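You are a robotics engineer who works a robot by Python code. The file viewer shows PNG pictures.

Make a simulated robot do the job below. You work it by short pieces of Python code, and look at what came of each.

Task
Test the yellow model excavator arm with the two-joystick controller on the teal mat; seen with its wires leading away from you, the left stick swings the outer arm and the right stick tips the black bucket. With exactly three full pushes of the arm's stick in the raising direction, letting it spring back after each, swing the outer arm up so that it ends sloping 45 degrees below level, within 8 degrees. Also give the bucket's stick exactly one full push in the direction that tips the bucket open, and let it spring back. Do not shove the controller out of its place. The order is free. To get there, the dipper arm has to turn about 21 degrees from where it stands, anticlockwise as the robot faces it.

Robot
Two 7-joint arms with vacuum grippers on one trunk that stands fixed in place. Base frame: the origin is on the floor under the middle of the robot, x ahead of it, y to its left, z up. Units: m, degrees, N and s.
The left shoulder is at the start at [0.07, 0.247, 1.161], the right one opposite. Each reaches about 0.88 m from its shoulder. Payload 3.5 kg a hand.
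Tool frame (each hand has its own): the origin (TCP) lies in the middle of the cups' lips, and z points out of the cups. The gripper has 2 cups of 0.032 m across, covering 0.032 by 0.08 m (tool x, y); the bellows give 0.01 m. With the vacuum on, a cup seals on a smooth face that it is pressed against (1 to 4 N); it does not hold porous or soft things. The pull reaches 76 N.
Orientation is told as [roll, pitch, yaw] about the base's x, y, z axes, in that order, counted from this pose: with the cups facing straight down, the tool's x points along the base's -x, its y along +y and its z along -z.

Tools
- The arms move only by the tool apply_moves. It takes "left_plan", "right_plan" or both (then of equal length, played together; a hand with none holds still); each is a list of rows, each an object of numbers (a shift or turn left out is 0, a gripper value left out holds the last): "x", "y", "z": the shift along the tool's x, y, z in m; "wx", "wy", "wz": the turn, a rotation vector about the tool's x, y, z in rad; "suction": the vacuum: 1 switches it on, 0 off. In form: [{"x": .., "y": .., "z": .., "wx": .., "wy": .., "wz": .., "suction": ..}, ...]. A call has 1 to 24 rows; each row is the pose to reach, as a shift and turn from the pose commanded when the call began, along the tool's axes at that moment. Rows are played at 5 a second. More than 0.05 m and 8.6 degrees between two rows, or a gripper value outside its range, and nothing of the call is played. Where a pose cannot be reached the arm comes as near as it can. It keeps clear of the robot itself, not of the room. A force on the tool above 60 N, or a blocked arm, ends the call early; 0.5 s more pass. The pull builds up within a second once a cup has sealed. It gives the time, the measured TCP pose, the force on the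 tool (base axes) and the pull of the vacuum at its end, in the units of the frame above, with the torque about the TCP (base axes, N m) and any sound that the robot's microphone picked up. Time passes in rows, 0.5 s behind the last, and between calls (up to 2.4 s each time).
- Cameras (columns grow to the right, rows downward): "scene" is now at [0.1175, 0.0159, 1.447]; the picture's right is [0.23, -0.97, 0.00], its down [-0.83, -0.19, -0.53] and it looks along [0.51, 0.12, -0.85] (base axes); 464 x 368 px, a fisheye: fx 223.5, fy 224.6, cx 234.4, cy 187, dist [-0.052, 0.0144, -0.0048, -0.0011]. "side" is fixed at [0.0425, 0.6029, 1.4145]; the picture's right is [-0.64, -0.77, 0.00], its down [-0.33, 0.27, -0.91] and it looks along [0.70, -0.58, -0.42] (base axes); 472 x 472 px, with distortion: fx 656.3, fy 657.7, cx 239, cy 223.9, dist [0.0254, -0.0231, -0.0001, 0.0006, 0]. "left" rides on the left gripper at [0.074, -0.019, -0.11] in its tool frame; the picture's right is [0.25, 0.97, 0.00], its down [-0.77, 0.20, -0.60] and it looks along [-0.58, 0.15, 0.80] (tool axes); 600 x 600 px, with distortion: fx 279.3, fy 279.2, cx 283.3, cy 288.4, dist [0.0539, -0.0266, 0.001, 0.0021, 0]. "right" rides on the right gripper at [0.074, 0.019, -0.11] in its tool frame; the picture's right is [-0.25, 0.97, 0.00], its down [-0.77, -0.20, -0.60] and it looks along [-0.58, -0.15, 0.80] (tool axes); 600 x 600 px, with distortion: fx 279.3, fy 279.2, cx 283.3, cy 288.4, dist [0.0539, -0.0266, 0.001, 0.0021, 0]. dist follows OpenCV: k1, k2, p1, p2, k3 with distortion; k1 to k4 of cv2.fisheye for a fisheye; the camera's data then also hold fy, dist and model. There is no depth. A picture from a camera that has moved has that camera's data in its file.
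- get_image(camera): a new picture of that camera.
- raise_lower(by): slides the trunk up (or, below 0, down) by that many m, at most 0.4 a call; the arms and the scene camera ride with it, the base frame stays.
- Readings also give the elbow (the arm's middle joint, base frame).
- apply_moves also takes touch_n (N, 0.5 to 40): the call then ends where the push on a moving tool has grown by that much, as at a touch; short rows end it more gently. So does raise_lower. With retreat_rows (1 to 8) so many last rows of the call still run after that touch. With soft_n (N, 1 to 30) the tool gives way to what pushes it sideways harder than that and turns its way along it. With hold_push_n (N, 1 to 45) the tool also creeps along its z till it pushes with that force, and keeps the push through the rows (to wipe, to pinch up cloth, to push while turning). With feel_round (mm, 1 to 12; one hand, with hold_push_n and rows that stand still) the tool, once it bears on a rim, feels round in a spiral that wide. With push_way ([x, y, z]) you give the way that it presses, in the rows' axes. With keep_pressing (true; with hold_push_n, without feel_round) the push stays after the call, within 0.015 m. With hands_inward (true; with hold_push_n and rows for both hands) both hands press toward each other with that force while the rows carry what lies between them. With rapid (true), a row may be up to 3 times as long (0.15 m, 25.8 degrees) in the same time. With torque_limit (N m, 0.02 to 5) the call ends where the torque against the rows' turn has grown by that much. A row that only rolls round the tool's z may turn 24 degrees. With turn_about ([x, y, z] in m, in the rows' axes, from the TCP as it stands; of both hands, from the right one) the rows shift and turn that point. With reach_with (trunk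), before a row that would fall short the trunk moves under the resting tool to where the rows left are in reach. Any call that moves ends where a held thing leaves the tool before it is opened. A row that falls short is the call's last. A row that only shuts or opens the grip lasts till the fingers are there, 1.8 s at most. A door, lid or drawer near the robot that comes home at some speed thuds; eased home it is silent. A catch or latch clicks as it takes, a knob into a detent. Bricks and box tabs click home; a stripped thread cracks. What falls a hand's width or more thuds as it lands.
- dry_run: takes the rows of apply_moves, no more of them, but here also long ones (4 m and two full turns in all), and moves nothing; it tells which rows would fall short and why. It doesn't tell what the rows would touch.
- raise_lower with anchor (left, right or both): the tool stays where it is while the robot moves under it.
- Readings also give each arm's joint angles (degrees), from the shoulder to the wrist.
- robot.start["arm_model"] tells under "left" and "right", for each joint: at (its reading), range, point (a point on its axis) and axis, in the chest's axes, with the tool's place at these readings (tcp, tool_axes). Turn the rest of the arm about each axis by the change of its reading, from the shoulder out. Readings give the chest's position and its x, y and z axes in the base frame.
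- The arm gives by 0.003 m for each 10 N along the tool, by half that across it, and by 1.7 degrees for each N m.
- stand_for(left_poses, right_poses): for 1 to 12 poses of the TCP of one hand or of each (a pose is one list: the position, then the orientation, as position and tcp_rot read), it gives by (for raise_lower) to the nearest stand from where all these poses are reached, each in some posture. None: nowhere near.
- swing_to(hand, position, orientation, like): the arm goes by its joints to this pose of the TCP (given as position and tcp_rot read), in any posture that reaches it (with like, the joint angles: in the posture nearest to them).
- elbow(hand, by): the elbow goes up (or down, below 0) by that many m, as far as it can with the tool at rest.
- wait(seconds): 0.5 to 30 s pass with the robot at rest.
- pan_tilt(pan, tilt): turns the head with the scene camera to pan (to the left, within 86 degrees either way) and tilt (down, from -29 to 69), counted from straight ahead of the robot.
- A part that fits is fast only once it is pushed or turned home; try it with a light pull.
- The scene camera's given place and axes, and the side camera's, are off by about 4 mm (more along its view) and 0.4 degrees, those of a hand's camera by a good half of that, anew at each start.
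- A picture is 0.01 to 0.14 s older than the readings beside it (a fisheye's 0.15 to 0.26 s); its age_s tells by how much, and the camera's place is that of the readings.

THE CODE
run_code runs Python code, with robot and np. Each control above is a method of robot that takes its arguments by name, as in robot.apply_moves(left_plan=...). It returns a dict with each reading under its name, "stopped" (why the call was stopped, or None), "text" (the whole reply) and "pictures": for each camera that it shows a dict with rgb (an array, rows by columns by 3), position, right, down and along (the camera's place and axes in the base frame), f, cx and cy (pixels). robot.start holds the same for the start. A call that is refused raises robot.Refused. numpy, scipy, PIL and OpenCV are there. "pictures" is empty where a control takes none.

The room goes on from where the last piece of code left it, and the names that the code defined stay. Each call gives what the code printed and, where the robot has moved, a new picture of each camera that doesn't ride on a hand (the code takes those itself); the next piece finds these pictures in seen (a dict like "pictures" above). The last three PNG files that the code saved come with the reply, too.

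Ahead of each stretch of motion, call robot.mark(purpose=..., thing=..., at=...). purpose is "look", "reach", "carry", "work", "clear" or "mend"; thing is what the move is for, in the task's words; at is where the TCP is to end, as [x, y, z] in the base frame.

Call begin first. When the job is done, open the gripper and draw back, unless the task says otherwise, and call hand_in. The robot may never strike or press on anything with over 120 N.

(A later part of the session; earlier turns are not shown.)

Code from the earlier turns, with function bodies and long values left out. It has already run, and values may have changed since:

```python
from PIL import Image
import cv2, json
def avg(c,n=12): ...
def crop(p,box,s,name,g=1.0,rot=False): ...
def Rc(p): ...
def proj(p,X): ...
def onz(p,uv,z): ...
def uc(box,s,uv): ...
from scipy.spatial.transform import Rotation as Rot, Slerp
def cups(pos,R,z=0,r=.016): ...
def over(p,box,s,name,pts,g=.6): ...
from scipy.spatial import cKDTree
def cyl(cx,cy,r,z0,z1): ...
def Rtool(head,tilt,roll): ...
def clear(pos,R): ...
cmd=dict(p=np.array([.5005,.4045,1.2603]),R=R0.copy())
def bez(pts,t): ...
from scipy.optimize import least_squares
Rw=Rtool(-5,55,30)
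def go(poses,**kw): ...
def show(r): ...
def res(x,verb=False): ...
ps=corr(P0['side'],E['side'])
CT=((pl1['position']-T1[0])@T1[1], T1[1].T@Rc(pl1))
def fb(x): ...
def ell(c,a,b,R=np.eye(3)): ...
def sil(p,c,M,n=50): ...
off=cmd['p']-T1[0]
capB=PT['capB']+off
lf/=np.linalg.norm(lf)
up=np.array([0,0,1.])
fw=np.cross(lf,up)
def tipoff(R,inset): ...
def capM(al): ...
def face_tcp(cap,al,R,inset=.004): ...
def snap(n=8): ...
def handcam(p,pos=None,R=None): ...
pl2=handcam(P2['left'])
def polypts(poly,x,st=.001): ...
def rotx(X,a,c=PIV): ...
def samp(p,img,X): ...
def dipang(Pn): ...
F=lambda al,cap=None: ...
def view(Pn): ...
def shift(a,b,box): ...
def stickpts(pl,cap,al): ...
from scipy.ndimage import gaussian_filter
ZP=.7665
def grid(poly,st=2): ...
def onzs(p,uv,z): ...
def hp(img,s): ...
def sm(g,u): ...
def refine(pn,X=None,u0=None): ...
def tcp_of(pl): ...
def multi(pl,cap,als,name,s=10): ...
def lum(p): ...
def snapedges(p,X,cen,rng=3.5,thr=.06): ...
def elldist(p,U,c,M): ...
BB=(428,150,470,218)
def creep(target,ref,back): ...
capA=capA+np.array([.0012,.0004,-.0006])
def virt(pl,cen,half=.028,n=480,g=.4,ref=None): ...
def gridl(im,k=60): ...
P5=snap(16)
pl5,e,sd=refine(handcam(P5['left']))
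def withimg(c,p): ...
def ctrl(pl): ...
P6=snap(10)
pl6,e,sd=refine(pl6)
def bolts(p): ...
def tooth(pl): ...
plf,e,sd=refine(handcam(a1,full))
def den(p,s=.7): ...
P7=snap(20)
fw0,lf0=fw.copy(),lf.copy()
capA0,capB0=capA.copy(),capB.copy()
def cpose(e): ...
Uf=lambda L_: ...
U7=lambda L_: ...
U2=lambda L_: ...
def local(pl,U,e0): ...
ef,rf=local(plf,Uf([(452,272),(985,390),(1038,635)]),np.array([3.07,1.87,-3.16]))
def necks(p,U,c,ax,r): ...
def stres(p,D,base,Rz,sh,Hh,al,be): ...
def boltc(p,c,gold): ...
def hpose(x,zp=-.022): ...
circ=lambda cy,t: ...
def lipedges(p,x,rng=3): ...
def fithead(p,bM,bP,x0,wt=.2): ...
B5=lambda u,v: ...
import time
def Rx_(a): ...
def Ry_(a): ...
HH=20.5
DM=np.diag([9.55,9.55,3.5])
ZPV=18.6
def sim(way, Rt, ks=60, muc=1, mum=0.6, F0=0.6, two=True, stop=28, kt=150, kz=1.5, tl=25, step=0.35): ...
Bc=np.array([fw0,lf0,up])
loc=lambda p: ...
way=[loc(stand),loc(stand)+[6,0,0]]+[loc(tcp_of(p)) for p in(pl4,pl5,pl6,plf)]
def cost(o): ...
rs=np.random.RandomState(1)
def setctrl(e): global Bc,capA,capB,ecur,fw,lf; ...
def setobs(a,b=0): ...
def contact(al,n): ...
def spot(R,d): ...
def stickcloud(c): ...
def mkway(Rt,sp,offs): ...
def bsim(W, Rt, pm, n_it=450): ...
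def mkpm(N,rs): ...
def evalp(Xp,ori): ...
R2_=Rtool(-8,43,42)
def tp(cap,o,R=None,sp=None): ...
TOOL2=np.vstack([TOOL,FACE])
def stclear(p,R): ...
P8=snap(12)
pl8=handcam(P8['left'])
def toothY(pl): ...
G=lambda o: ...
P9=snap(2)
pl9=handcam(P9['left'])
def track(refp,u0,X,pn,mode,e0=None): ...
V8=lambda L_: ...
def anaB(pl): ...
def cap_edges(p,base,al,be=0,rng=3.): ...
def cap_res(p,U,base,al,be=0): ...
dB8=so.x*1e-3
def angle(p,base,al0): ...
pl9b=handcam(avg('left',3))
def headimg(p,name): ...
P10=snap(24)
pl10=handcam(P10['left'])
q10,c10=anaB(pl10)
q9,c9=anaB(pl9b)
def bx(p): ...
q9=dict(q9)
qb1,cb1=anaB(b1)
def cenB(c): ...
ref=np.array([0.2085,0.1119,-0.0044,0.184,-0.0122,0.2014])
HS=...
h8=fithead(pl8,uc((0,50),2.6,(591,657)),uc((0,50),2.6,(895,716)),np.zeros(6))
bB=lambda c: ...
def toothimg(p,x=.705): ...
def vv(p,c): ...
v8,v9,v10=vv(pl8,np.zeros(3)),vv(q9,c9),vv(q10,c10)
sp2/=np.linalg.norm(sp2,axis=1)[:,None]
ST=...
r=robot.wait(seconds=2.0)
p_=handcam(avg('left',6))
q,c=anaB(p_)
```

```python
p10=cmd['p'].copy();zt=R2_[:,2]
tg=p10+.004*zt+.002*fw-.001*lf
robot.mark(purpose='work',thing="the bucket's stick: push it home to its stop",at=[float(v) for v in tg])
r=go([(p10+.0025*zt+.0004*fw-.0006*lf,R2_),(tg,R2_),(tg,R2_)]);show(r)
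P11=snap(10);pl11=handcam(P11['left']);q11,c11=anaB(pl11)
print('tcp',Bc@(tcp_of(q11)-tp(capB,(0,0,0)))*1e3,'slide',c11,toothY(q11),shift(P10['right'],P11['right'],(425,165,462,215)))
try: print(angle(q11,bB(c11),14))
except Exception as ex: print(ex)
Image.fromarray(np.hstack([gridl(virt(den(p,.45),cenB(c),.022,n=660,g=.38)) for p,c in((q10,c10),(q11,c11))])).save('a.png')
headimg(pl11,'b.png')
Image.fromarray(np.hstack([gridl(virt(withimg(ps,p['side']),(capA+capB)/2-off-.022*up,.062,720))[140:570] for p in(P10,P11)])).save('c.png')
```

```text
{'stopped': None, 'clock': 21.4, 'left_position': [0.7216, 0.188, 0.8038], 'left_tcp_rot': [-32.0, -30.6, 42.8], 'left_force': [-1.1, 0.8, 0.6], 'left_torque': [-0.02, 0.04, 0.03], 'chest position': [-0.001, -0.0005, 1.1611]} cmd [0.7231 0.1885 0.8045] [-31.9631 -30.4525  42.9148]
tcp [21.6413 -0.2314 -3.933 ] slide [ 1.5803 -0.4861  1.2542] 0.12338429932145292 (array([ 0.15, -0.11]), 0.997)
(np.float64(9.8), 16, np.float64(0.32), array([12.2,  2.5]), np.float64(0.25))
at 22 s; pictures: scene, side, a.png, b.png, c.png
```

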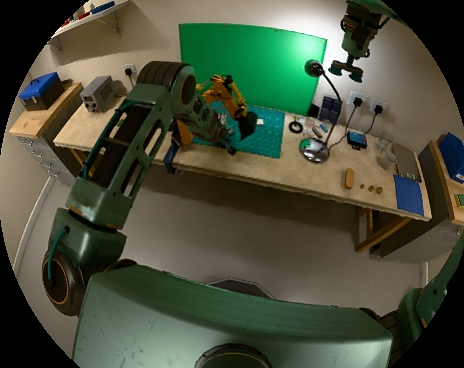

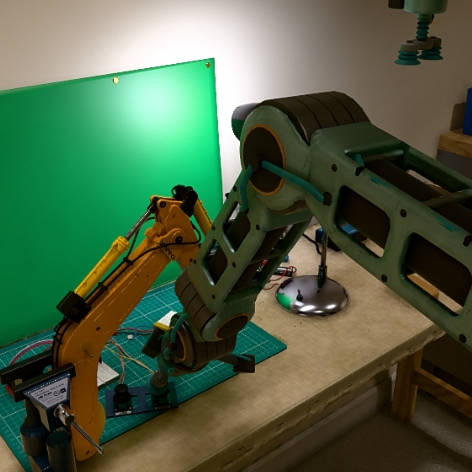

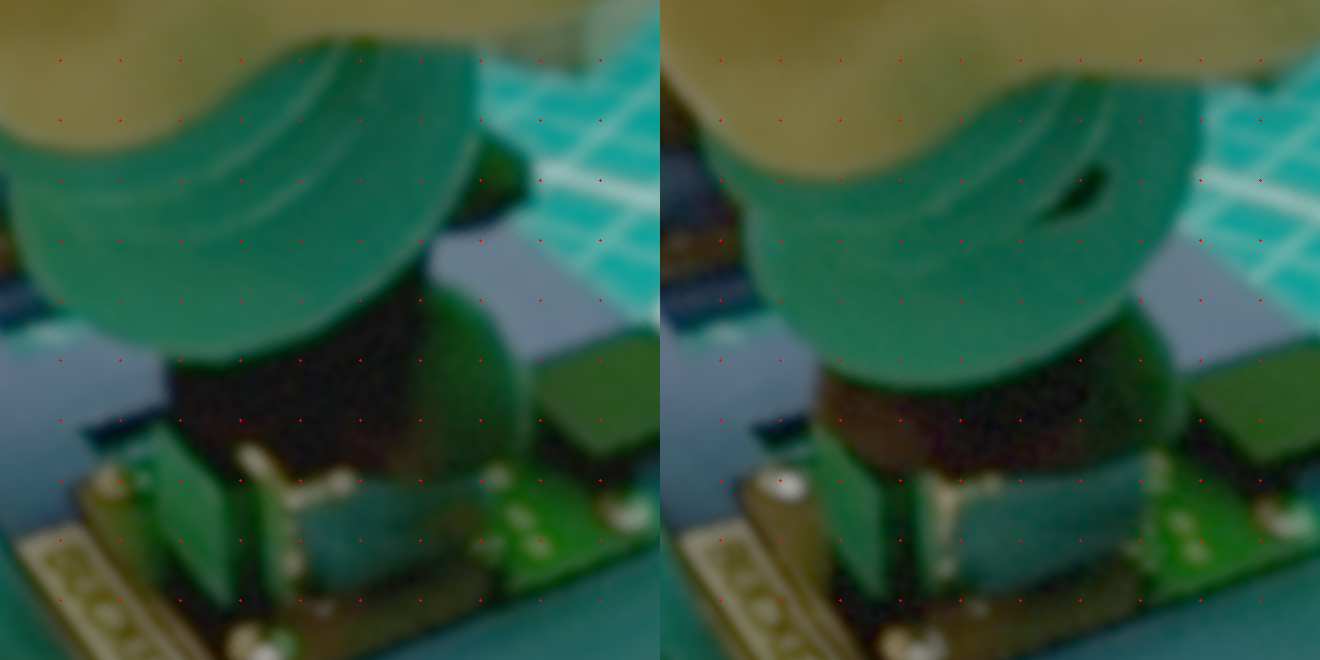

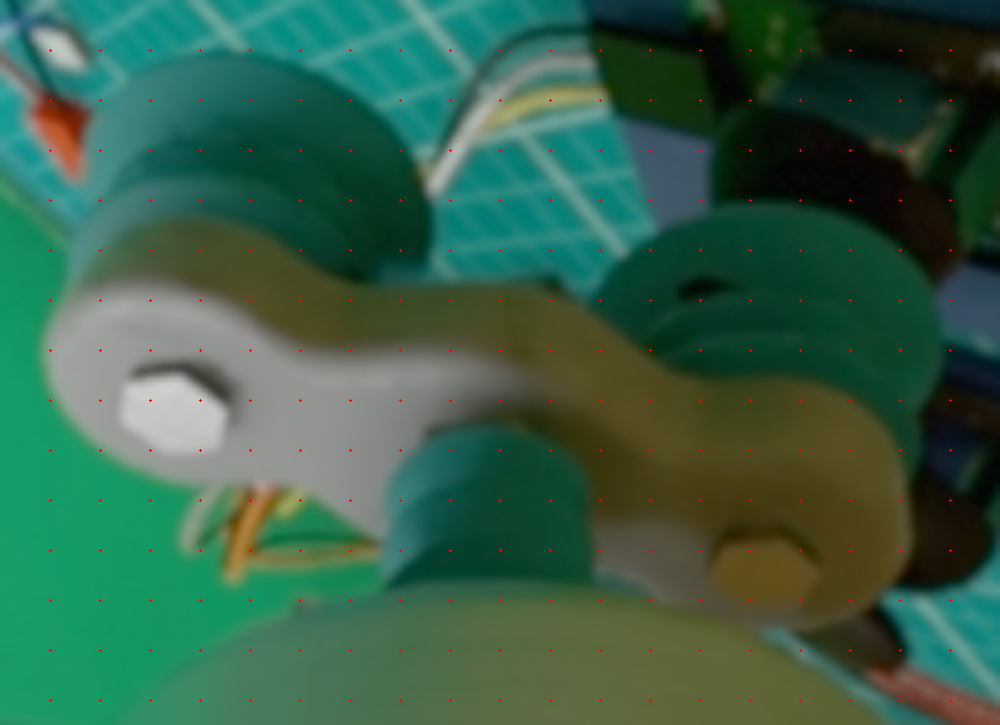

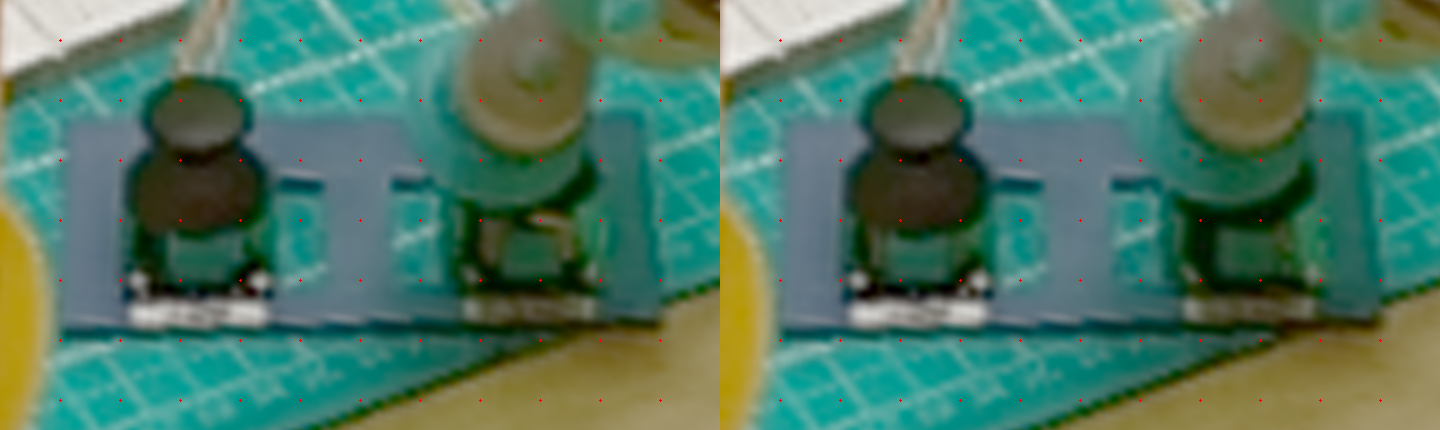

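```python
def unvirt(pl,cen,half,n,pts):
    o=pl['position'];d=cen-o;d/=np.linalg.norm(d);rt=np.cross(d,up);rt/=np.linalg.norm(rt);u2=np.cross(rt,d)
    pts=np.array(pts,float);a=pts/(n-1)*2*half-half
    return proj(pl,cen+a[:,:1]*rt-a[:,1:]*u2)
U8=unvirt(pl8,cenB(np.zeros(3)),.022,660,[(155,410),(170,450),(210,480),(280,500),(350,500),(420,490),(470,468),(508,430),(516,385),(500,335),(470,295),(430,265)])
U10=unvirt(q10,cenB(c10),.022,660,[(165,365),(175,405),(240,448),(345,472),(400,482),(450,482),(500,462),(526,420),(524,370),(500,325),(465,295),(435,280)])
U11=unvirt(q11,cenB(c11),.022,660,np.array([(820,375),(815,405),(835,440),(870,465),(930,478),(1000,478),(1060,476),(1120,460),(1160,435),(1180,395),(1165,345),(1135,303)])-[660,0])
def RS(al,be): return Rot.from_rotvec(lf*np.radians(al)-fw*np.radians(be)).as_matrix()
def domeres(p,U,base,sh,al,be):
    Rs=RS(al,be);return elldist(p,U,*ell(base-HH*1e-3*up+Rs@up*sh[2]*1e-3,sh[0]*1e-3,sh[1]*1e-3,Rs))
s0=least_squares(lambda x:np.r_[domeres(pl8,U8,bB([0,0])+x[3:]*1e-3,x[:3],0,0),x[3:]*.3],[12.2,6.3,5.4,0,0,0]);print(s0.x,np.std(s0.fun))
for n,p,U,c in(('10',q10,U10,c10),('11',q11,U11,c11)):
    s=least_squares(lambda x:domeres(p,U,bB(c)+s0.x[3:]*1e-3,s0.x,*x),[5,0]);print(n,s.x,np.std(s.fun))
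al11,be11=s.x
h11=fithead(pl11,B5(174,414),B5(765,572),[-6,5,0,0,0,-1.5]);print(h11)
def inhead(t,Rt,h,base,al,be):
    Rh=Rt@Rot.from_rotvec(np.radians(h[:3])).as_matrix();o=t+Rt@hpose(h)(np.zeros(3))[0];Rs=RS(al,be);pv=base-HH*1e-3*up
    f=lambda X:(pv+X@Rs.T*1e-3-o)@Rh*1e3-[0,24,0];s=sp2[:6000]
    return f(s@DM+[0,0,HH]),f(s*[12.2,12.2,6.3]+[0,0,5.4]),f(cyl(0,0,.0035,.011,.018)*1e3)
def ringd(X,R_=14.5,z=-1.5): return np.hypot(np.hypot(X[:,0],X[:,1])-R_,X[:,2]-z).min()
Xc,Xd,Xn=inhead(tcp_of(q11),Rc(q11)@CT[1].T,h11[0]-ref,bB(c11),al11,be11)
print('cap centre',Xc.mean(0),'zmin',Xc[:,2].min(),'ring dist',ringd(Xc),ringd(Xd),ringd(Xn))
for d in [(0,0,0),(0,0,-2),(0,0,-4),(0,0,-6),(0,0,-8),(0,0,-10),(0,0,-13),(0,0,-16)]:
    Xc,Xd,Xn=inhead(tcp_of(q11)+R2_@np.array(d)*1e-3,R2_,np.zeros(6),bB(c11),0,0);print(d,Xc.mean(0).round(1),Xc[:,2].min().round(1),round(ringd(Xc),1),round(ringd(Xd),1))
```

```text
[12.5362  6.5826  5.6115 -0.1546  0.1756  0.    ] 0.23392269917309688
10 [15.3649  4.9352] 0.35281170977802634
11 [5.7631 7.373 ] 0.4271969163588115
(array([-5.3575,  5.7381,  0.3532, -0.1808, -0.3648, -1.4694]), np.float64(0.25775556455780485))
cap centre [ 2.1935 -2.8963 -2.0813] zmin -9.05631080256893 ring dist 1.397739892783979 1.179675618709235 5.931875146928179
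(0, 0, 0) [ 6.1 -1.5 -8.3] -15.3 3.1 0.1
(0, 0, -2) [ 6.1 -1.5 -6.3] -13.3 1.7 0.0
(0, 0, -4) [ 6.1 -1.5 -4.3] -11.3 0.4 0.4
(0, 0, -6) [ 6.1 -1.5 -2.3] -9.3 0.1 2.2
(0, 0, -8) [ 6.1 -1.5 -0.3] -7.3 0.1 4.0
(0, 0, -10) [ 6.1 -1.5  1.7] -5.3 0.1 5.9
(0, 0, -13) [ 6.1 -1.5  4.7] -2.3 0.9 8.7
(0, 0, -16) [ 6.1 -1.5  7.7] 0.7 3.3 11.6
at 22 s; pictures: none, as the robot has not moved
```

```python
import shutil
print(shutil.which('gcc'), shutil.which('cc'))
t11=tcp_of(q11)
for dz in(-3,-5,-7,-9,-11,-13,-16,-19):
    best=[]
    for dx in np.arange(-1,10,1.):
        for dy in np.arange(-6,5,1.):
            Xc,Xd,Xn=inhead(t11+R2_@np.array([dx,dy,dz])*1e-3,R2_,np.array([0,1.,0,0,0,0]),bB(c11),0,0);best.append((round(min(ringd(Xc),ringd(Xd)),1),dx,dy))
    best.sort(reverse=True);print(dz,np.array(best[:3]).tolist())
print(Bc@R2_)
```

```text
None None
-3 [[1.9, -1.0, -6.0], [1.5, 0.0, -6.0], [1.5, -1.0, -5.0]]
-5 [[2.7, 1.0, -6.0], [2.3, 2.0, -6.0], [2.3, 1.0, -5.0]]
-7 [[3.2, 3.0, -4.0], [2.9, 4.0, -4.0], [2.9, 3.0, -3.0]]
-9 [[4.3, 4.0, -3.0], [4.2, 5.0, -2.0], [4.1, 8.0, 1.0]]
-11 [[5.7, 7.0, 0.0], [5.6, 6.0, -1.0], [5.4, 8.0, 1.0]]
-13 [[6.6, 7.0, 0.0], [6.5, 8.0, 1.0], [6.4, 6.0, -1.0]]
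-16 [[8.4, 8.0, 1.0], [8.3, 7.0, 0.0], [8.1, 9.0, 2.0]]
-19 [[10.5, 8.0, 1.0], [10.4, 7.0, 0.0], [10.3, 9.0, 2.0]]
[[-0.2835 -0.713   0.6413]
 [-0.8141  0.5324  0.232 ]
 [-0.5068 -0.4563 -0.7314]]
at 22 s; pictures: none, as the robot has not moved
```

```python
PH=np.linspace(0,2*np.pi,16,endpoint=False);TB=np.array([np.cos(PH),np.sin(PH),np.cos(2*PH),np.sin(2*PH)]).T
def rsim(W,Rt,pm,n_it=400):
    N=len(W);q=np.zeros((7,N));v=np.zeros((7,N));fts=[np.zeros((3,N)),np.zeros((3,N))];fm=np.zeros((2,N));out=[]
    X,Y,Z=[np.ascontiguousarray(np.broadcast_to(Rt,(N,3,3))[:,:,k].T) for k in range(3)]
    cr=lambda a,b:np.array([a[1]*b[2]-a[2]*b[1],a[2]*b[0]-a[0]*b[2],a[0]*b[1]-a[1]*b[0]]);dot=lambda a,b:a[0]*b[0]+a[1]*b[1]+a[2]*b[2]
    lim=lambda x,L:(x-np.clip(x,-L,L));stop=np.radians(pm['stop']);tl=np.radians(pm['tl']);z0=np.zeros(N);EY=np.array([z0,z0+1,z0]);rt=pm['rt'];RR=16-rt;amax=z0.copy()
    for k in range(1,W.shape[1]):
        pa=W[:,k-1].T;dp=(W[:,k].T-pa)/n_it
        for i in range(n_it):
            p=pa+dp*(i+1);an=q[:4]/20;s=np.sin(an);c=np.cos(an)
            ax=np.array([s[0]*c[1],s[1],c[0]*c[1]]);bx=np.array([-c[0],z0,s[0]]);ps_=np.array([q[5],q[6],z0-HH])
            Y1=Y*c[2]+Z*s[2];n=(Z*c[2]-Y*s[2])*c[3]+X*s[3];X1=cr(Y1,n);ph=p+Z*(q[4]-ZPV);rc=ph+24*Y1+(ZPV-rt)*n-ps_
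            r=np.zeros((7,N));FT=0
            for j,(ea,eb,hz) in enumerate(((9.55,3.5,HH),(12.3,6.4,5.5))):
                ia=1/(ea+rt)**2;ib=1/(eb+rt)**2-ia;d=rc-ax*hz;da,xa,ya=dot(d,ax),dot(X1,ax),dot(Y1,ax)
                co=np.array([2*RR*(ia*dot(d,X1)+ib*da*xa),2*RR*(ia*dot(d,Y1)+ib*da*ya),RR**2*ib*(xa*xa-ya*ya)/2,RR**2*ib*xa*ya])
                f_=PH[np.argmin(TB@co,0)]
                for _ in range(2):
                    c1,s1=np.cos(f_),np.sin(f_);c2,s2=c1*c1-s1*s1,2*s1*c1
                    f_=f_-np.clip((-co[0]*s1+co[1]*c1-2*co[2]*s2+2*co[3]*c2)/np.maximum(.05,-co[0]*c1-co[1]*s1-4*co[2]*c2-4*co[3]*s2),-.2,.2)
                e=d+RR*(np.cos(f_)*X1+np.sin(f_)*Y1);g=ia*e+ib*dot(e,ax)*ax;k0=np.sqrt(dot(g,e));k1=np.sqrt(dot(g,g));nn=-g/k1;fn=5*np.maximum(0,k0*(1-k0)/k1)
                if j==0: eu=dot(e,cr(EY,ax))
                if j==1 and not fn.any(): fts[1]*=0;continue
                a=e+ax*hz+nn*rt;b=a+ps_-ph;J0,J1,J2,J3=cr(EY,a)/20,cr(bx,a)/20,cr(X,b)/20,cr(Y1,b)/20
                ds=dp+J2*v[2]+J3*v[3]+Z*v[4]-J0*v[0]-J1*v[1];ds[:2]-=v[5:]
                ft=fts[j]+4*ds;ft-=dot(ft,nn)*nn;ft*=np.minimum(1,pm['muc']*fn/(np.sqrt(dot(ft,ft))+1e-9));fts[j]=ft;Fv=fn*nn+ft;FT=FT+Fv
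                r+=np.array([dot(J0,Fv),dot(J1,Fv),-dot(J2,Fv),-dot(J3,Fv),-dot(Fv,Z),Fv[0],Fv[1]])
            fm=fm+5*v[5:];fm*=np.minimum(1,np.maximum(.02,pm['F0']-pm['mum']*FT[2])/(np.hypot(*fm)+1e-9))
            r[0]-=(pm['ks']*an[0]+pm['kl']*lim(an[0],stop))/20;r[1]-=(pm['ks']*an[1]+pm['kl']*lim(an[1],stop))/20
            r[2]-=(150*an[2]+2000*lim(an[2],tl))/20;r[3]-=(150*an[3]+2000*lim(an[3],tl))/20;r[4]+=np.minimum(pm['f0']-pm['kz']*q[4],-6*q[4]);r[5:]-=fm
            v=.965*v+.035*r;q=q+v;amax=np.maximum(amax,q[0])
        out.append(np.vstack([np.degrees(q[:4]/20),q[4:],FT,eu,fn,np.degrees(amax/20)]).T)
    return np.stack(out,1)
Bc0=np.array([fw0,lf0,up]);locB=lambda p:Bc@(p-capB-dB8)*1e3
wA=np.array(way);wA=np.vstack([wA[:-1],(wA[-2]+wA[-1])/2,wA[-1]])
wB=np.array([locB(tp(capB,(-2,0,0))),locB(tp(capB,(0,0,0)))]+[locB(tcp_of(p)) for p in(qb1,q9,q10)]+[locB(tcp_of(q10)+.0025*zt+.0004*fw-.0003*lf),locB(tcp_of(q11))])
KEYS=dict(ks=(15,120),muc=(.3,1.5),F0=(.2,1.3),mum=(.2,1.),kz=(.2,1.5),f0=(0,.8),rt=(.8,3),kl=(100,1500),dAx=(-.8,.8),dAz=(-.8,.8),dAy=(-.8,.8),dBx=(-.8,.8),dBz=(-.8,.8),dBy=(-.8,.8))
LO,HI=np.array(list(KEYS.values())).T
def topm(Xp,stop):
    pm={k:Xp[:,i] for i,k in enumerate(KEYS)};pm['stop']=np.broadcast_to(stop,len(Xp))*1.;pm['tl']=np.full(len(Xp),20.);return pm
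def fitcost(Xp,stop):
    pm=topm(Xp,stop);N=len(Xp)
    W=np.concatenate([wA[None]+np.c_[pm['dAx'],pm['dAy'],pm['dAz']][:,None],wB[None]+np.c_[pm['dBx'],pm['dBy'],pm['dBz']][:,None]])
    o=rsim(W,np.concatenate([np.tile(Bc0@Rw,(N,1,1)),np.tile(Bc@R2_,(N,1,1))]),{k:np.tile(v,2) for k,v in pm.items()});a=o[:N][:,[1,2,3,5]];b=o[N:][:,[1,2,3,5]]
    r=np.c_[(a[...,0]-[3.2,1.2,6.8,12.2])/1.,(a[...,2]-[-1.6,-3.8,-4.2,-10.2])/.6,(a[:,1:,3]-[1.4,2.4,2.3])/1.5,(a[:,3,5]-4.8)/.6,(a[:,3,6]-1.6)/1.,(a[:,3,4]+.4)/.3,a[:,3,1]/1.5,
      (b[...,0]-[5.1,11.9,13.6,5.8])/[.7,.8,1,3],(b[...,1]-[.5,2.5,3.7,7])/[1,1,1,3],(b[...,2]-[-2,-4.65,-5.75,-5.55])/[.5,.5,.5,1.5],(b[...,3]-[1.5,3.2,5,5])/1.5,(b[...,4]-[-.3,-1.2,-1.9,-1.7])/[.3,.3,.3,.8],(b[...,5]-[0,.2,1.5,1.5])/[.3,.3,.4,.8]]
    return (2*(np.sqrt(1+r*r)-1)).sum(1),a,b
np.set_printoptions(precision=2,suppress=True,linewidth=170)
FIT={}
for stop in(12.,28.):
    t0=time.time();Xp=LO+(HI-LO)*rs.rand(1500,len(LO));el=None
    for it in range(9):
        c,a,b=fitcost(Xp,stop);i=np.argsort(c)[:50];el=Xp[i];best=(c[i[0]],a[i[0]],b[i[0]])
        Xp=np.vstack([el[:20],np.clip(rs.multivariate_normal(el.mean(0),np.cov(el.T)*1.3,480),LO,HI)])
    FIT[stop]=el;print(stop,best[0],time.time()-t0,dict(zip(KEYS,el[0].round(2).tolist())));print(el.std(0));print(best[1]);print(best[2])
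```

```text
12.0 41.06682566708239 24.804108142852783 {'ks': 52.42, 'muc': 0.45, 'F0': 0.54, 'mum': 0.25, 'kz': 0.27, 'f0': 0.48, 'rt': 2.19, 'kl': 100.0, 'dAx': 0.28, 'dAz': -0.04, 'dAy': -0.8, 'dBx': -0.03, 'dBz': 0.52, 'dBy': 0.51}
[  6.46   0.23   0.28   0.21   0.06   0.12   0.42 288.27   0.24   0.36   0.33   0.38   0.29   0.34]
[[  1.36   0.47  -1.07   0.46  -0.01   0.01   0.01   0.07   0.03  -0.04  -9.52   0.     1.36]
 [  3.62   0.8   -2.88   0.91  -0.03   0.04   0.01   0.19   0.04  -0.08 -11.37   0.     3.62]
 [  8.17   0.46  -3.8    1.84  -0.03   0.06   0.     0.32   0.01   0.09 -11.28   0.     8.17]
 [ 12.5    1.43  -8.7    2.97  -0.36   5.02   0.3    0.59   0.07  -0.18 -10.47   0.    12.51]]
[[ 4.81 -0.15 -2.72  1.4  -0.08  0.06  0.01  0.3   0.07 -0.34 -8.84  0.    4.81]
 [12.65  1.11 -6.03  3.47 -1.36  0.13  0.03  0.63  0.15 -0.55 -8.41  0.   12.65]
 [13.21  4.53 -6.65  5.32 -2.4   0.7   0.29  0.63  0.4  -0.83 -5.8   0.   13.4 ]
 [-3.51  3.86 -7.09  3.17 -0.78  0.77  0.65  0.22  0.23 -0.67  7.28  0.79 13.4 ]]
28.0 40.42449067213833 25.05847454071045 {'ks': 59.75, 'muc': 0.48, 'F0': 0.51, 'mum': 0.46, 'kz': 0.26, 'f0': 0.42, 'rt': 2.54, 'kl': 206.38, 'dAx': 0.42, 'dAz': -0.3, 'dAy': -0.8, 'dBx': -0.45, 'dBz': 0.38, 'dBy': -0.54}
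[  4.79   0.05   0.07   0.21   0.03   0.11   0.23 240.34   0.41   0.25   0.36   0.18   0.18   0.24]
[[  1.55   0.53  -1.34   0.58  -0.02   0.02   0.01   0.09   0.03  -0.04  -9.71   0.     1.55]
 [  3.5    0.89  -3.56   1.04  -0.05   0.05   0.01   0.23   0.06  -0.14 -11.57   0.     3.5 ]
 [  7.98   0.52  -4.47   2.03  -0.04   0.07   0.     0.37   0.01   0.07 -11.5    0.     7.98]
 [ 11.65   1.7   -9.35   3.05  -0.89   4.3    0.23   0.59   0.11  -0.28 -10.15   0.    11.65]]
[[ 3.26 -0.07 -1.97  0.99 -0.05  0.04  0.01  0.22  0.04 -0.2  -8.65  0.    3.26]
 [10.83  1.12 -5.5   3.18 -1.3   0.11  0.03  0.57  0.16 -0.49 -8.14  0.   10.83]
 [13.45  3.87 -6.6   4.92 -2.42  0.13  0.08  0.63  0.37 -0.76 -6.03  0.   13.52]
 [-2.76  5.18 -6.98  3.23 -0.78  0.59  0.46  0.27  0.26 -0.53  6.93  0.73 14.65]]
at 22 s; pictures: none, as the robot has not moved
```

```python
def ringpt(Rt,psi,rt=2.3): return Rt@np.array([(16-rt)*np.cos(np.radians(psi)),24+(16-rt)*np.sin(np.radians(psi)),-rt])
def start_off(Rt,phi,az,rt=2.3,side=1):
    # contact normal (into the cap): phi from vertical, az to the left; ring point whose tangent is square to it
    ph,az=np.radians([phi,az]);n=np.array([np.sin(ph)*np.cos(az),np.sin(ph)*np.sin(az),-np.cos(ph)]);return contact(0,n)-n*rt
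def first_touch(Rt,y,z,rt=2.3):
    P_=np.array([ringpt(Rt,a,rt) for a in range(0,360,4)])+[0,y,z];u=1-(P_[:,1]/(9.55+rt))**2-(P_[:,2]/(3.5+rt))**2
    return np.min(-(9.55+rt)*np.sqrt(u[u>0])-P_[u>0,0]) if (u>0).any() else 0.
def mkway2(Rt,x):
    psi,y,z,L_=x[:4];r_=ringpt(Rt,psi);p0=np.array([0,y-r_[1],z-r_[2]]);p0[0]=first_touch(Rt,p0[1],p0[2])
    return np.array([p0+[-2,0,0]]+[p0+[L_*(j+1)/4,x[8]*(j+1)/4,x[4+j]] for j in range(4)])
M=24;r3=np.random.RandomState(5);PM=topm(FIT[28.][:M].copy(),np.tile([20.,25,28,30],6))
PM['muc']=r3.uniform(.4,.8,M);PM['kl']=np.full(M,800.);PM['tl']=r3.uniform(11,25,M);PM['rt']=r3.uniform(1.5,2.8,M);PM['mum']=r3.uniform(.3,.6,M);PM['F0']=.6-.25*PM['mum']
ERR=r3.randn(M,3)*[.5,.6,.45]
def eval2(Xp,ori,n_it=330):
    Rt=Bc@Rtool(*ori);K=len(Xp);W=np.array([mkway2(Rt,x) for x in Xp])
    o=rsim((W[:,None]+ERR[None,:,None,:]).reshape(K*M,5,3),Rt,{k:np.tile(v,K) for k,v in PM.items()},n_it).reshape(K,M,4,-1)
    c=np.maximum(0,PM['stop'][:,None]+.1-o[...,0])*.7+np.hypot(o[...,5],o[...,6])+np.maximum(0,-o[...,4]-8)*2+.05*np.abs(o[...,1])
    return c[...,2:].min(-1).mean(1),o
OUT={};T00=time.time()
for ori in[(-5,55,30),(-10,50,50),(-12,62,60)]:
    for side,psi in(('low',ori[2]),('up',ori[2]+180)):
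        mu=np.array([psi,0,2,20,1,1,0,-1,0.]);sg=np.array([0,2.5,1,3,1,1.3,1.6,2,2.5]);t0=time.time()
        for it in range(7):
            Xp=mu+sg*rs.randn(70,9);c,o=eval2(Xp,ori);el=Xp[np.argsort(c)[:10]];mu=el.mean(0);sg=.6*el.std(0)+.36*sg
        c,o=eval2(mu[None],ori);OUT[ori,side]=(mu,c,o);print(ori,side,mu,c,round(time.time()-t0));print('  al',o[0,:12,-1,0],'\n  slide',o[0,:12,-1,5],'\n  tx',o[0,:12,-1,2],'\n  sz',o[0,:12,-1,4])
```

```text
(-5, 55, 30) low [30.    5.78  1.   26.34  1.36  0.13 -1.69 -3.48  1.55] [2.06] 14
  al [20.4  25.42 28.34 28.44 20.53 25.61 28.16 30.27 20.62 25.1  29.12 25.93] 
  slide [0.22 2.67 0.38 0.18 2.45 2.15 0.24 0.25 0.24 0.21 0.75 0.22] 
  tx [-15.89 -13.61 -13.99 -17.3  -18.63 -14.39 -12.08 -14.32 -19.97 -17.58 -12.36 -17.32] 
  sz [-5.04 -6.54 -6.55 -4.79 -4.87 -6.25 -6.77 -6.28 -4.78 -5.06 -7.29 -4.94]
(-5, 55, 30) up [210.     1.19   1.97  22.     3.6    1.21  -1.01  -3.61   0.47] [2.35] 15
  al [20.51 25.42 26.65 27.22 20.21 25.38 24.41 27.42 21.01 25.11 28.41 25.63] 
  slide [0.24 0.46 0.23 0.22 0.09 0.21 0.15 0.18 1.41 0.19 0.25 0.19] 
  tx [ -9.63  -9.45  -9.71  -9.48  -2.01  -7.31  -4.51  -6.69 -12.58  -7.28 -11.12  -7.42] 
  sz [-7.28 -6.45 -6.94 -7.52 -4.86 -6.1  -6.19 -6.7  -6.82 -7.18 -6.25 -7.49]
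(-10, 50, 50) low [50.    4.58  0.27 27.95  2.15 -0.18 -3.33 -4.02  3.38] [2.93] 12
  al [20.29 25.34 28.05 25.69 20.3  25.48 26.49 28.39 20.3  22.92 28.89 23.63] 
  slide [0.19 1.89 0.24 0.18 0.42 1.54 0.22 0.22 0.19 0.17 0.83 0.54] 
  tx [-16.03 -13.88 -14.17 -18.84 -19.94 -14.66 -12.31 -14.53 -20.47 -18.78 -12.59 -18.43] 
  sz [-4.95 -6.55 -6.55 -4.25 -4.26 -6.07 -6.98 -6.33 -4.1  -4.49 -7.15 -4.41]
(-10, 50, 50) up [230.     0.52   2.8   20.77   1.97  -0.04  -2.24  -4.17   0.68] [1.71] 13
  al [20.51 25.4  28.17 30.42 21.07 25.73 23.7  29.17 21.15 25.28 28.69 27.45] 
  slide [0.22 1.43 0.25 0.22 0.25 0.25 0.14 0.2  1.1  0.21 0.27 0.19] 
  tx [ -6.83  -8.33  -9.07  -6.62  -7.46  -7.72  -1.76  -5.66 -12.56  -6.73  -9.66  -5.63] 
  sz [-8.5  -7.11 -7.57 -7.35 -8.24 -7.24 -6.9  -7.36 -7.82 -8.11 -7.39 -7.79]
(-12, 62, 60) low [60.    6.67  2.14 25.73  0.5   0.23 -1.37 -2.37  1.78] [3.2] 12
  al [20.05 25.31 28.14 25.8  20.29 25.4  28.12 29.41 20.33 23.03 28.81 22.14] 
  slide [0.16 2.12 0.28 0.17 1.9  2.38 0.37 0.23 0.2  0.22 1.07 1.19] 
  tx [-15.68 -13.69 -14.06 -17.19 -18.32 -14.43 -12.09 -14.37 -19.23 -17.5  -12.37 -17.06] 
  sz [-3.39 -5.57 -5.36 -3.55 -3.6  -5.01 -5.5  -5.09 -3.53 -3.77 -6.12 -3.74]
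(-12, 62, 60) up [240.    -1.37   3.04  21.28   1.17   0.07  -1.37  -3.29   0.85] [2.1] 14
  al [21.08 25.58 28.61 30.94 20.3  26.01 21.63 30.41 21.51 25.5  29.09 30.28] 
  slide [1.43 2.68 0.31 0.48 0.14 1.76 1.02 0.25 1.66 2.01 1.26 0.23] 
  tx [-4.11 -3.56 -6.8  -3.66 -4.59 -4.08 -5.21 -3.38 -8.32 -2.75 -6.9  -3.4 ] 
  sz [-8.49 -7.09 -8.19 -7.66 -4.93 -6.65 -5.22 -7.24 -8.6  -7.72 -7.53 -7.46]
at 22 s; pictures: none, as the robot has not moved
```

```python
# controller's pose now
capB_old,capA_old,fw_old,lf_old=capB.copy(),capA.copy(),fw.copy(),lf.copy()
def moved(c,about):
    Rz=Rot.from_euler('z',c[2],degrees=True).as_matrix();return (lambda X:(X-about)@Rz.T+about+(c[0]*fw+c[1]*lf)*1e-3),Rz
Tm,Rz=moved([1.45,-.5,1.1],capB);capA_n,capB_n=Tm(capA),Tm(capB+dB8);Bc_n=np.array([Rz@fw,Rz@lf,up]);print(capA_n*1e3,capB_n*1e3)
PM['stop']=np.tile([20.,25,28,25],6)
for ori in[(-10,50,50),(-10,52,48)]:
    mu=OUT[(-10,50,50),'up'][0].copy();mu[0]=ori[2]+180;sg=np.array([0,1.5,.6,2,.7,.8,1,1.2,1.5])
    for it in range(10):
        Xp=mu+sg*rs.randn(80,9);c,o=eval2(Xp,ori,400);el=Xp[np.argsort(c)[:12]];mu=el.mean(0);sg=.6*el.std(0)+.36*sg
    c,o=eval2(mu[None],ori,600);OUT[ori,'fine']=mu;print(ori,mu,c);print(o[0].mean(0));print(o[0,:,-1,0],o[0,:,-1,5],o[0,:,-1,10],sep='\n')
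    R=Rtool(*ori);W=mkway2(Bc@R,mu);print(W)
    print([clear(cp+Bc_n.T@W[-1]*1e-3,R) for cp in(capA_n,capB_n)],cKDTree(stickcloud(capB_n)).query(np.vstack([capA_n+Bc_n.T@w*1e-3+TOOL2@R.T for w in W]))[0].min())
    sv=PM['stop'];PM['stop']=np.full(M,13.);c,o=eval2(mu[None],ori,600);PM['stop']=sv;print('stop 13',o[0,:,-1,0],o[0,:,-1,5],o[0,:,-1,10],sep='\n')
```

```text
[731.15 255.16 796.58] [704.11 204.23 796.64]
(-10, 50, 50) [230.     0.82   2.52  20.84   2.57  -0.64  -2.45  -3.61   0.47] [1.02]
[[ 3.92  0.79 -1.36 -0.1  -0.06  0.04  0.01  0.2   0.06 -0.11 -7.4   0.    3.96]
 [ 8.7   1.2  -2.18 -3.91 -4.01  0.12  0.08  0.59  0.38 -1.47 -7.32  0.    8.7 ]
 [16.88  1.71 -2.9  -6.12 -6.32  0.15  0.1   0.76  0.51 -2.08 -7.41  0.   16.88]
 [24.29  2.28 -5.41 -7.04 -7.6   0.51  0.2   0.99  0.52 -2.29 -7.32  0.   24.3 ]]
[20.3  25.49 27.48 25.71 20.82 25.52 23.35 25.28 21.12 25.11 28.55 25.03 20.49 25.54 27.45 22.61 20.27 24.07 26.69 25.08 20.78 22.98 27.74 25.45]
[0.18 0.24 0.22 0.24 0.2  0.2  0.14 0.21 0.31 0.17 0.24 0.17 4.39 0.24 1.67 0.16 0.18 2.02 0.11 0.13 0.25 0.15 0.12 0.19]
[ -7.2   -8.67  -9.15  -8.61  -4.09  -5.31  -4.36  -7.41  -9.41  -7.77  -9.69  -7.11 -10.14  -9.12 -10.76  -6.8   -6.63  -7.64  -6.71  -4.76  -7.46  -7.2   -4.    -5.79]
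[[ -4.21 -12.39   4.63]
 [  3.   -12.27   7.21]
 [  8.2  -12.16   3.99]
 [ 13.41 -12.04   2.18]
 [ 18.62 -11.92   1.02]]
[{'boom': 0.027, 'dip': 0.07, 'buck': 0.033, 'vise': 0.053}, {'boom': 0.07, 'dip': 0.051, 'buck': 0.025, 'vise': 0.109}] 0.016851742241529855
stop 13
[13.97 13.64 13.89 13.89 14.21 14.37 14.17 14.23 14.29 13.66 14.2  13.84 13.47 13.75 13.43 13.93 13.97 13.31 14.37 13.98 13.97 14.06 12.37 14.22]
[0.26 5.29 4.18 4.74 0.21 2.09 0.25 2.18 2.87 3.47 4.54 2.77 7.53 5.06 7.6  0.26 0.26 6.65 0.27 1.72 2.86 0.26 0.13 2.07]
[ -6.75  -8.53  -8.69  -8.4   -2.05  -4.94  -3.89  -6.99  -9.27  -7.36  -9.32  -6.64 -10.1   -8.89 -10.65  -6.15  -6.17  -7.54  -5.95  -4.33  -7.32  -6.57   2.47  -5.1 ]
(-10, 52, 48) [228.     1.71   3.27  20.13   2.26  -0.46  -2.45  -3.77   0.16] [0.95]
[[ 4.39  0.85 -1.47 -0.04 -0.07  0.05  0.01  0.23  0.06 -0.13 -7.51  0.    4.4 ]
 [ 9.61  0.95 -2.18 -3.38 -3.58  0.12  0.07  0.6   0.35 -1.33 -7.46  0.    9.61]
 [17.27  1.2  -2.6  -5.9  -6.06  0.17  0.1   0.78  0.5  -2.02 -7.55  0.   17.27]
 [24.27  1.79 -4.82 -7.1  -7.49  0.49  0.2   1.01  0.52 -2.28 -7.45  0.   24.31]]
[20.36 25.44 27.35 25.71 20.85 25.51 22.96 25.25 21.09 25.08 28.57 25.1  20.47 25.48 27.91 22.78 20.26 24.03 26.69 24.91 20.74 23.41 26.99 25.48]
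[0.2  0.23 0.22 0.25 0.22 0.21 0.14 0.2  0.31 0.17 0.25 0.18 4.63 0.23 1.21 0.16 0.18 1.89 0.11 0.13 0.25 0.16 0.11 0.21]
[ -7.68  -8.58  -9.16  -8.81  -4.73  -5.4   -4.37  -7.44  -9.52  -7.97  -9.85  -7.42 -10.32  -9.07 -10.71  -6.98  -6.79  -7.54  -6.77  -4.6   -7.49  -7.66  -3.55  -6.31]
[[ -4.09 -12.24   5.11]
 [  2.94 -12.2    7.37]
 [  7.97 -12.16   4.65]
 [ 13.01 -12.12   2.66]
 [ 18.04 -12.08   1.34]]
[{'boom': 0.027, 'dip': 0.074, 'buck': 0.038, 'vise': 0.055}, {'boom': 0.075, 'dip': 0.056, 'buck': 0.026, 'vise': 0.11}] 0.016487433153182712
stop 13
[14.   13.65 13.89 13.85 14.45 14.34 14.07 14.24 14.29 13.62 14.24 13.79 13.46 13.76 13.44 13.88 13.91 13.31 14.3  13.97 13.97 14.06 10.63 14.13]
[0.28 5.01 3.94 4.84 0.28 2.09 0.24 1.86 2.7  3.56 3.95 2.93 7.51 4.69 7.3  0.26 0.25 6.47 0.27 1.5  2.64 0.27 0.01 2.78]
[ -7.26  -8.41  -8.71  -8.61  -4.11  -5.05  -3.94  -7.02  -9.36  -7.58  -9.23  -6.99 -10.16  -8.81 -10.59  -6.37  -6.36  -7.42  -6.06  -4.19  -7.33  -7.04   3.28  -5.96]
at 22 s; pictures: none, as the robot has not moved
```

```python
np.set_printoptions(precision=4,suppress=True,linewidth=170)
ORI=(-10,52,48);R3_=Rtool(*ORI);MU=OUT[ORI,'fine']
capA,capB,Bc=capA_n,capB_n,Bc_n;fw,lf=Bc[0],Bc[1]
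WP=mkway2(Bc@R3_,MU);Wd=lambda cap,w:cap+Bc.T@np.array(w)*1e-3
standA=Wd(capA,WP[0]+[-4,0,1.2])
p11=cmd['p'].copy();ex=[p11+R2_@np.array(d)*1e-3 for d in[(1,-3.5,-4),(4,-3,-8),(6,-1,-12.5),(6,0,-19)]]
sl=Slerp([0,1],Rot.from_matrix([R2_,R3_]))
tr=[(bez([ex[-1],ex[-1]-.016*fw+.008*up,standA-.022*fw+.004*up-.008*lf,standA],t),sl(t).as_matrix()) for t in(.15,.32,.5,.68,.84,.95,1)]
for q in tr: print(q[0],clear(*q),stclear(*q))
assert min(min(stclear(*q)) for q in tr)>.0025
robot.mark(purpose='clear',thing="the bucket's stick: let it spring back",at=[float(v) for v in ex[-1]])
r=go([(p,R2_) for p in ex])
robot.mark(purpose='reach',thing="the arm's stick (left joystick)",at=[float(v) for v in standA])
r=go(tr);show(r)
P12=snap(14);print(dipang(P12));pl12=handcam(P12['left'])
pts=np.vstack([stickpts(pl12,capB,0),stickpts(pl12,capA,0),cups(cmd['p'],cmd['R'])])
over(pl12,(100,20,480,380),3,'a.png',pts,.5)
crop(P12['scene'],(170,60,300,180),7,'b.png',.6)
Image.fromarray(np.hstack([gridl(virt(withimg(ps,p['side']),(capA+capB)/2-off-.022*up,.062,720))[140:570] for p in(P11,P12)])).save('c.png')
```

```text
[0.7012 0.193  0.8174] {'boom': 0.053, 'dip': 0.039, 'buck': 0.028, 'vise': 0.103} [0.0366, 0.0086]
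[0.6981 0.2053 0.8167] {'boom': 0.052, 'dip': 0.052, 'buck': 0.041, 'vise': 0.092} [0.0323, 0.0111]
[0.6983 0.221  0.8136] {'boom': 0.047, 'dip': 0.065, 'buck': 0.057, 'vise': 0.078} [0.0263, 0.0156]
[0.7021 0.2358 0.8093] {'boom': 0.032, 'dip': 0.079, 'buck': 0.062, 'vise': 0.064} [0.0205, 0.0126]
[0.7086 0.245  0.8056] {'boom': 0.022, 'dip': 0.086, 'buck': 0.064, 'vise': 0.055} [0.0142, 0.0133]
[0.7149 0.2478 0.8036] {'boom': 0.018, 'dip': 0.088, 'buck': 0.062, 'vise': 0.052} [0.0084, 0.0146]
[0.7182 0.2478 0.8029] {'boom': 0.017, 'dip': 0.088, 'buck': 0.06, 'vise': 0.051} [0.0051, 0.0157]
{'stopped': None, 'clock': 24.8, 'left_position': [0.7185, 0.249, 0.8024], 'left_tcp_rot': [-43.4, -32.0, 51.0], 'left_force': [0.3, 0.1, -0.4], 'left_torque': [0.01, 0.01, -0.02], 'chest position': [-0.0011, -0.0004, 1.1613]} cmd [0.7182 0.2478 0.8029] [-43.5668 -31.822   50.9985]
{'side': (4.8, 0.993), 'scene': (5.4, 0.947), 'right': (5.4, 0.987)}
at 25 s; pictures: scene, side, a.png, b.png, c.png
```

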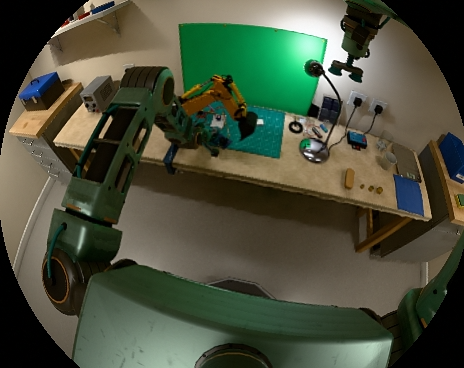

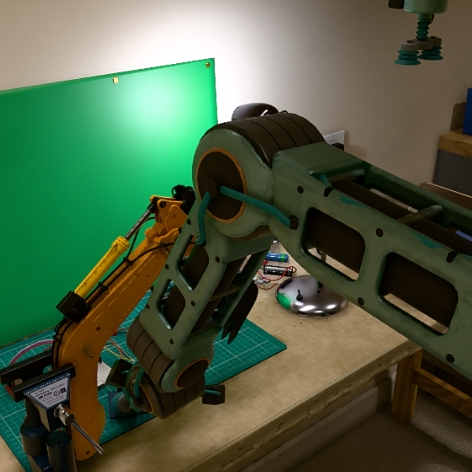

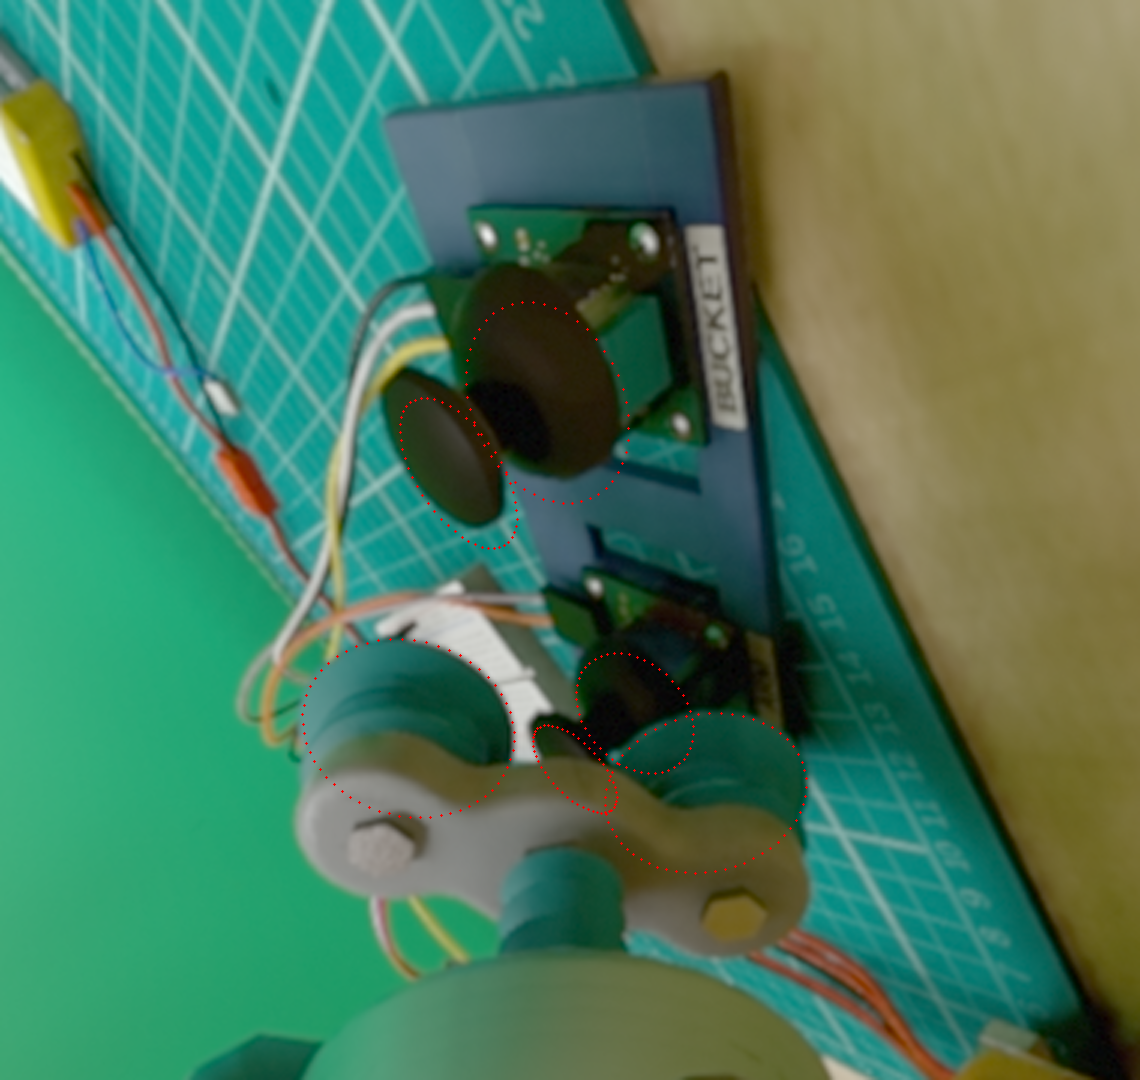

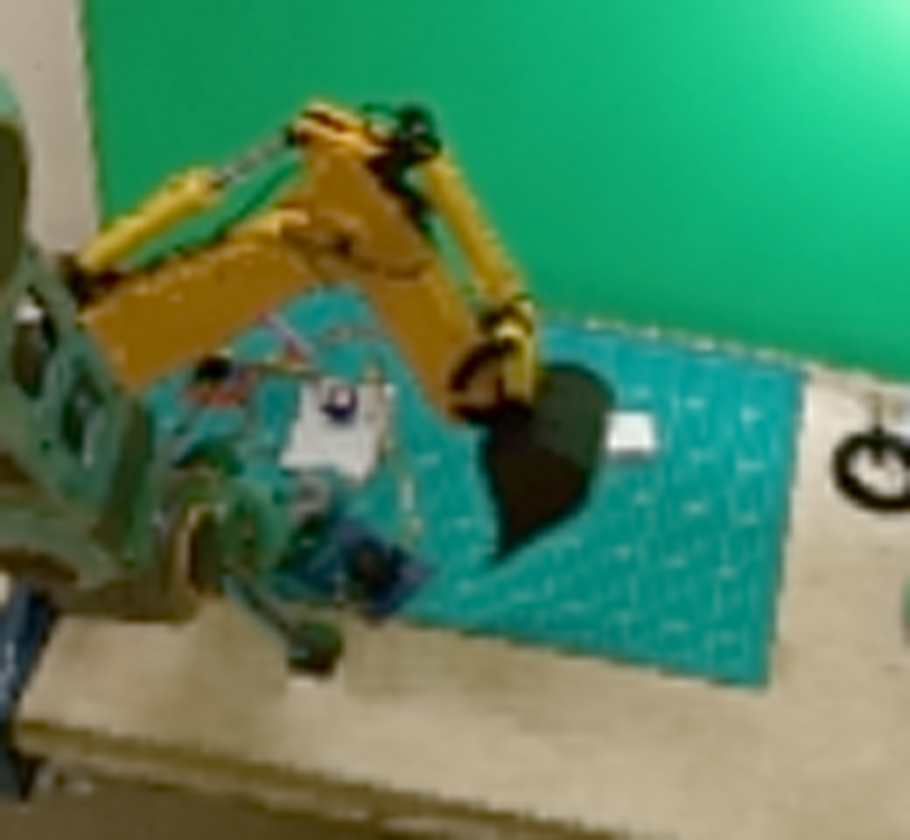

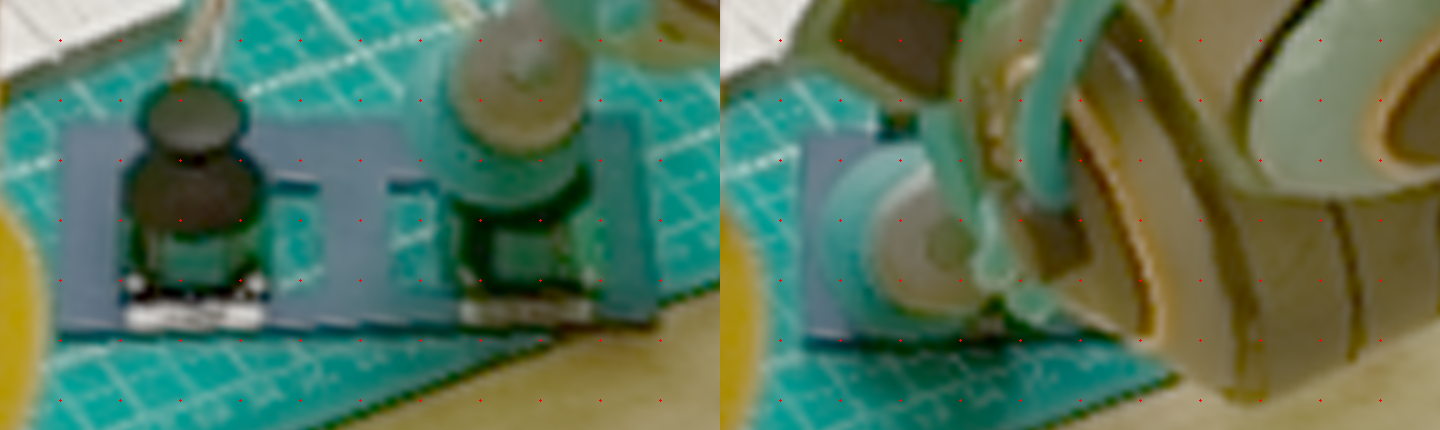

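```python
q12,e,sd=refine(pl12);print(e,sd,(tcp_of(q12)-cmd['p'])*1e3)
V2=lambda L_:np.array([uc((220,60),4.5,q) for q in L_]);V12=lambda L_:np.array([uc((100,20),3,q) for q in L_])
SCR=onzs(pl2,V2([(229,205),(465,159),(579,402),(499,650),(701,685)]),.7699)
COR=np.array([onz(pl2,V2([(50,75)])[0],ZP)])
U12=V12([(486,234),(645,239),(680,424),(594,585),(716,632),(385,121)])
so=least_squares(lambda e:(proj(q12,cpose(e)[0](np.vstack([SCR,COR])))-U12).ravel(),[3,0,0]);print(so.x,so.fun)
setctrl(so.x)
def fitcap(p,c):
    x=np.zeros(3)
    for rng in(5,3):
        U=cap_edges(p,c+x*1e-3,0,0,rng);s=least_squares(lambda x:np.r_[cap_res(p,U,c+x*1e-3,0),.6*x],x,loss='soft_l1',f_scale=.15);x=s.x
    return len(U),x,np.std(s.fun)
print(capA*1e3,capB*1e3,fitcap(q12,capA),fitcap(q12,capB),np.degrees(np.arctan2(fw[1],fw[0])))
print(shift(P11['right'],P12['right'],(425,165,462,215)))
over(q12,(200,80,400,320),5,'a.png',np.vstack([stickpts(q12,capB,0),stickpts(q12,capA,0)]),.45)
```

```text
[ 0.2292  0.1111  0.2839 -0.2525  3.6206 -2.3449] 0.8304343584218271 [-0.0792  0.591  -0.4909]
[ 2.6323 -2.7268 -1.1093] [-0.1111  0.396  -0.3735  0.0126  0.0979 -0.2981  0.3103  0.6194 -0.2169  0.6056  0.0365 -0.7107]
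[727.4956 252.4348 796.5751] [701.4844 201.1788 797.1908] (49, array([-0.1086, -0.2981, -0.1674]), np.float64(0.15655397694503104)) (101, array([-1.4118,  0.2219,  0.805 ]), np.float64(0.1475710574480488)) -25.444651893413955
(array([-0.19,  0.22]), 0.988)
at 25 s; pictures: a.png
```

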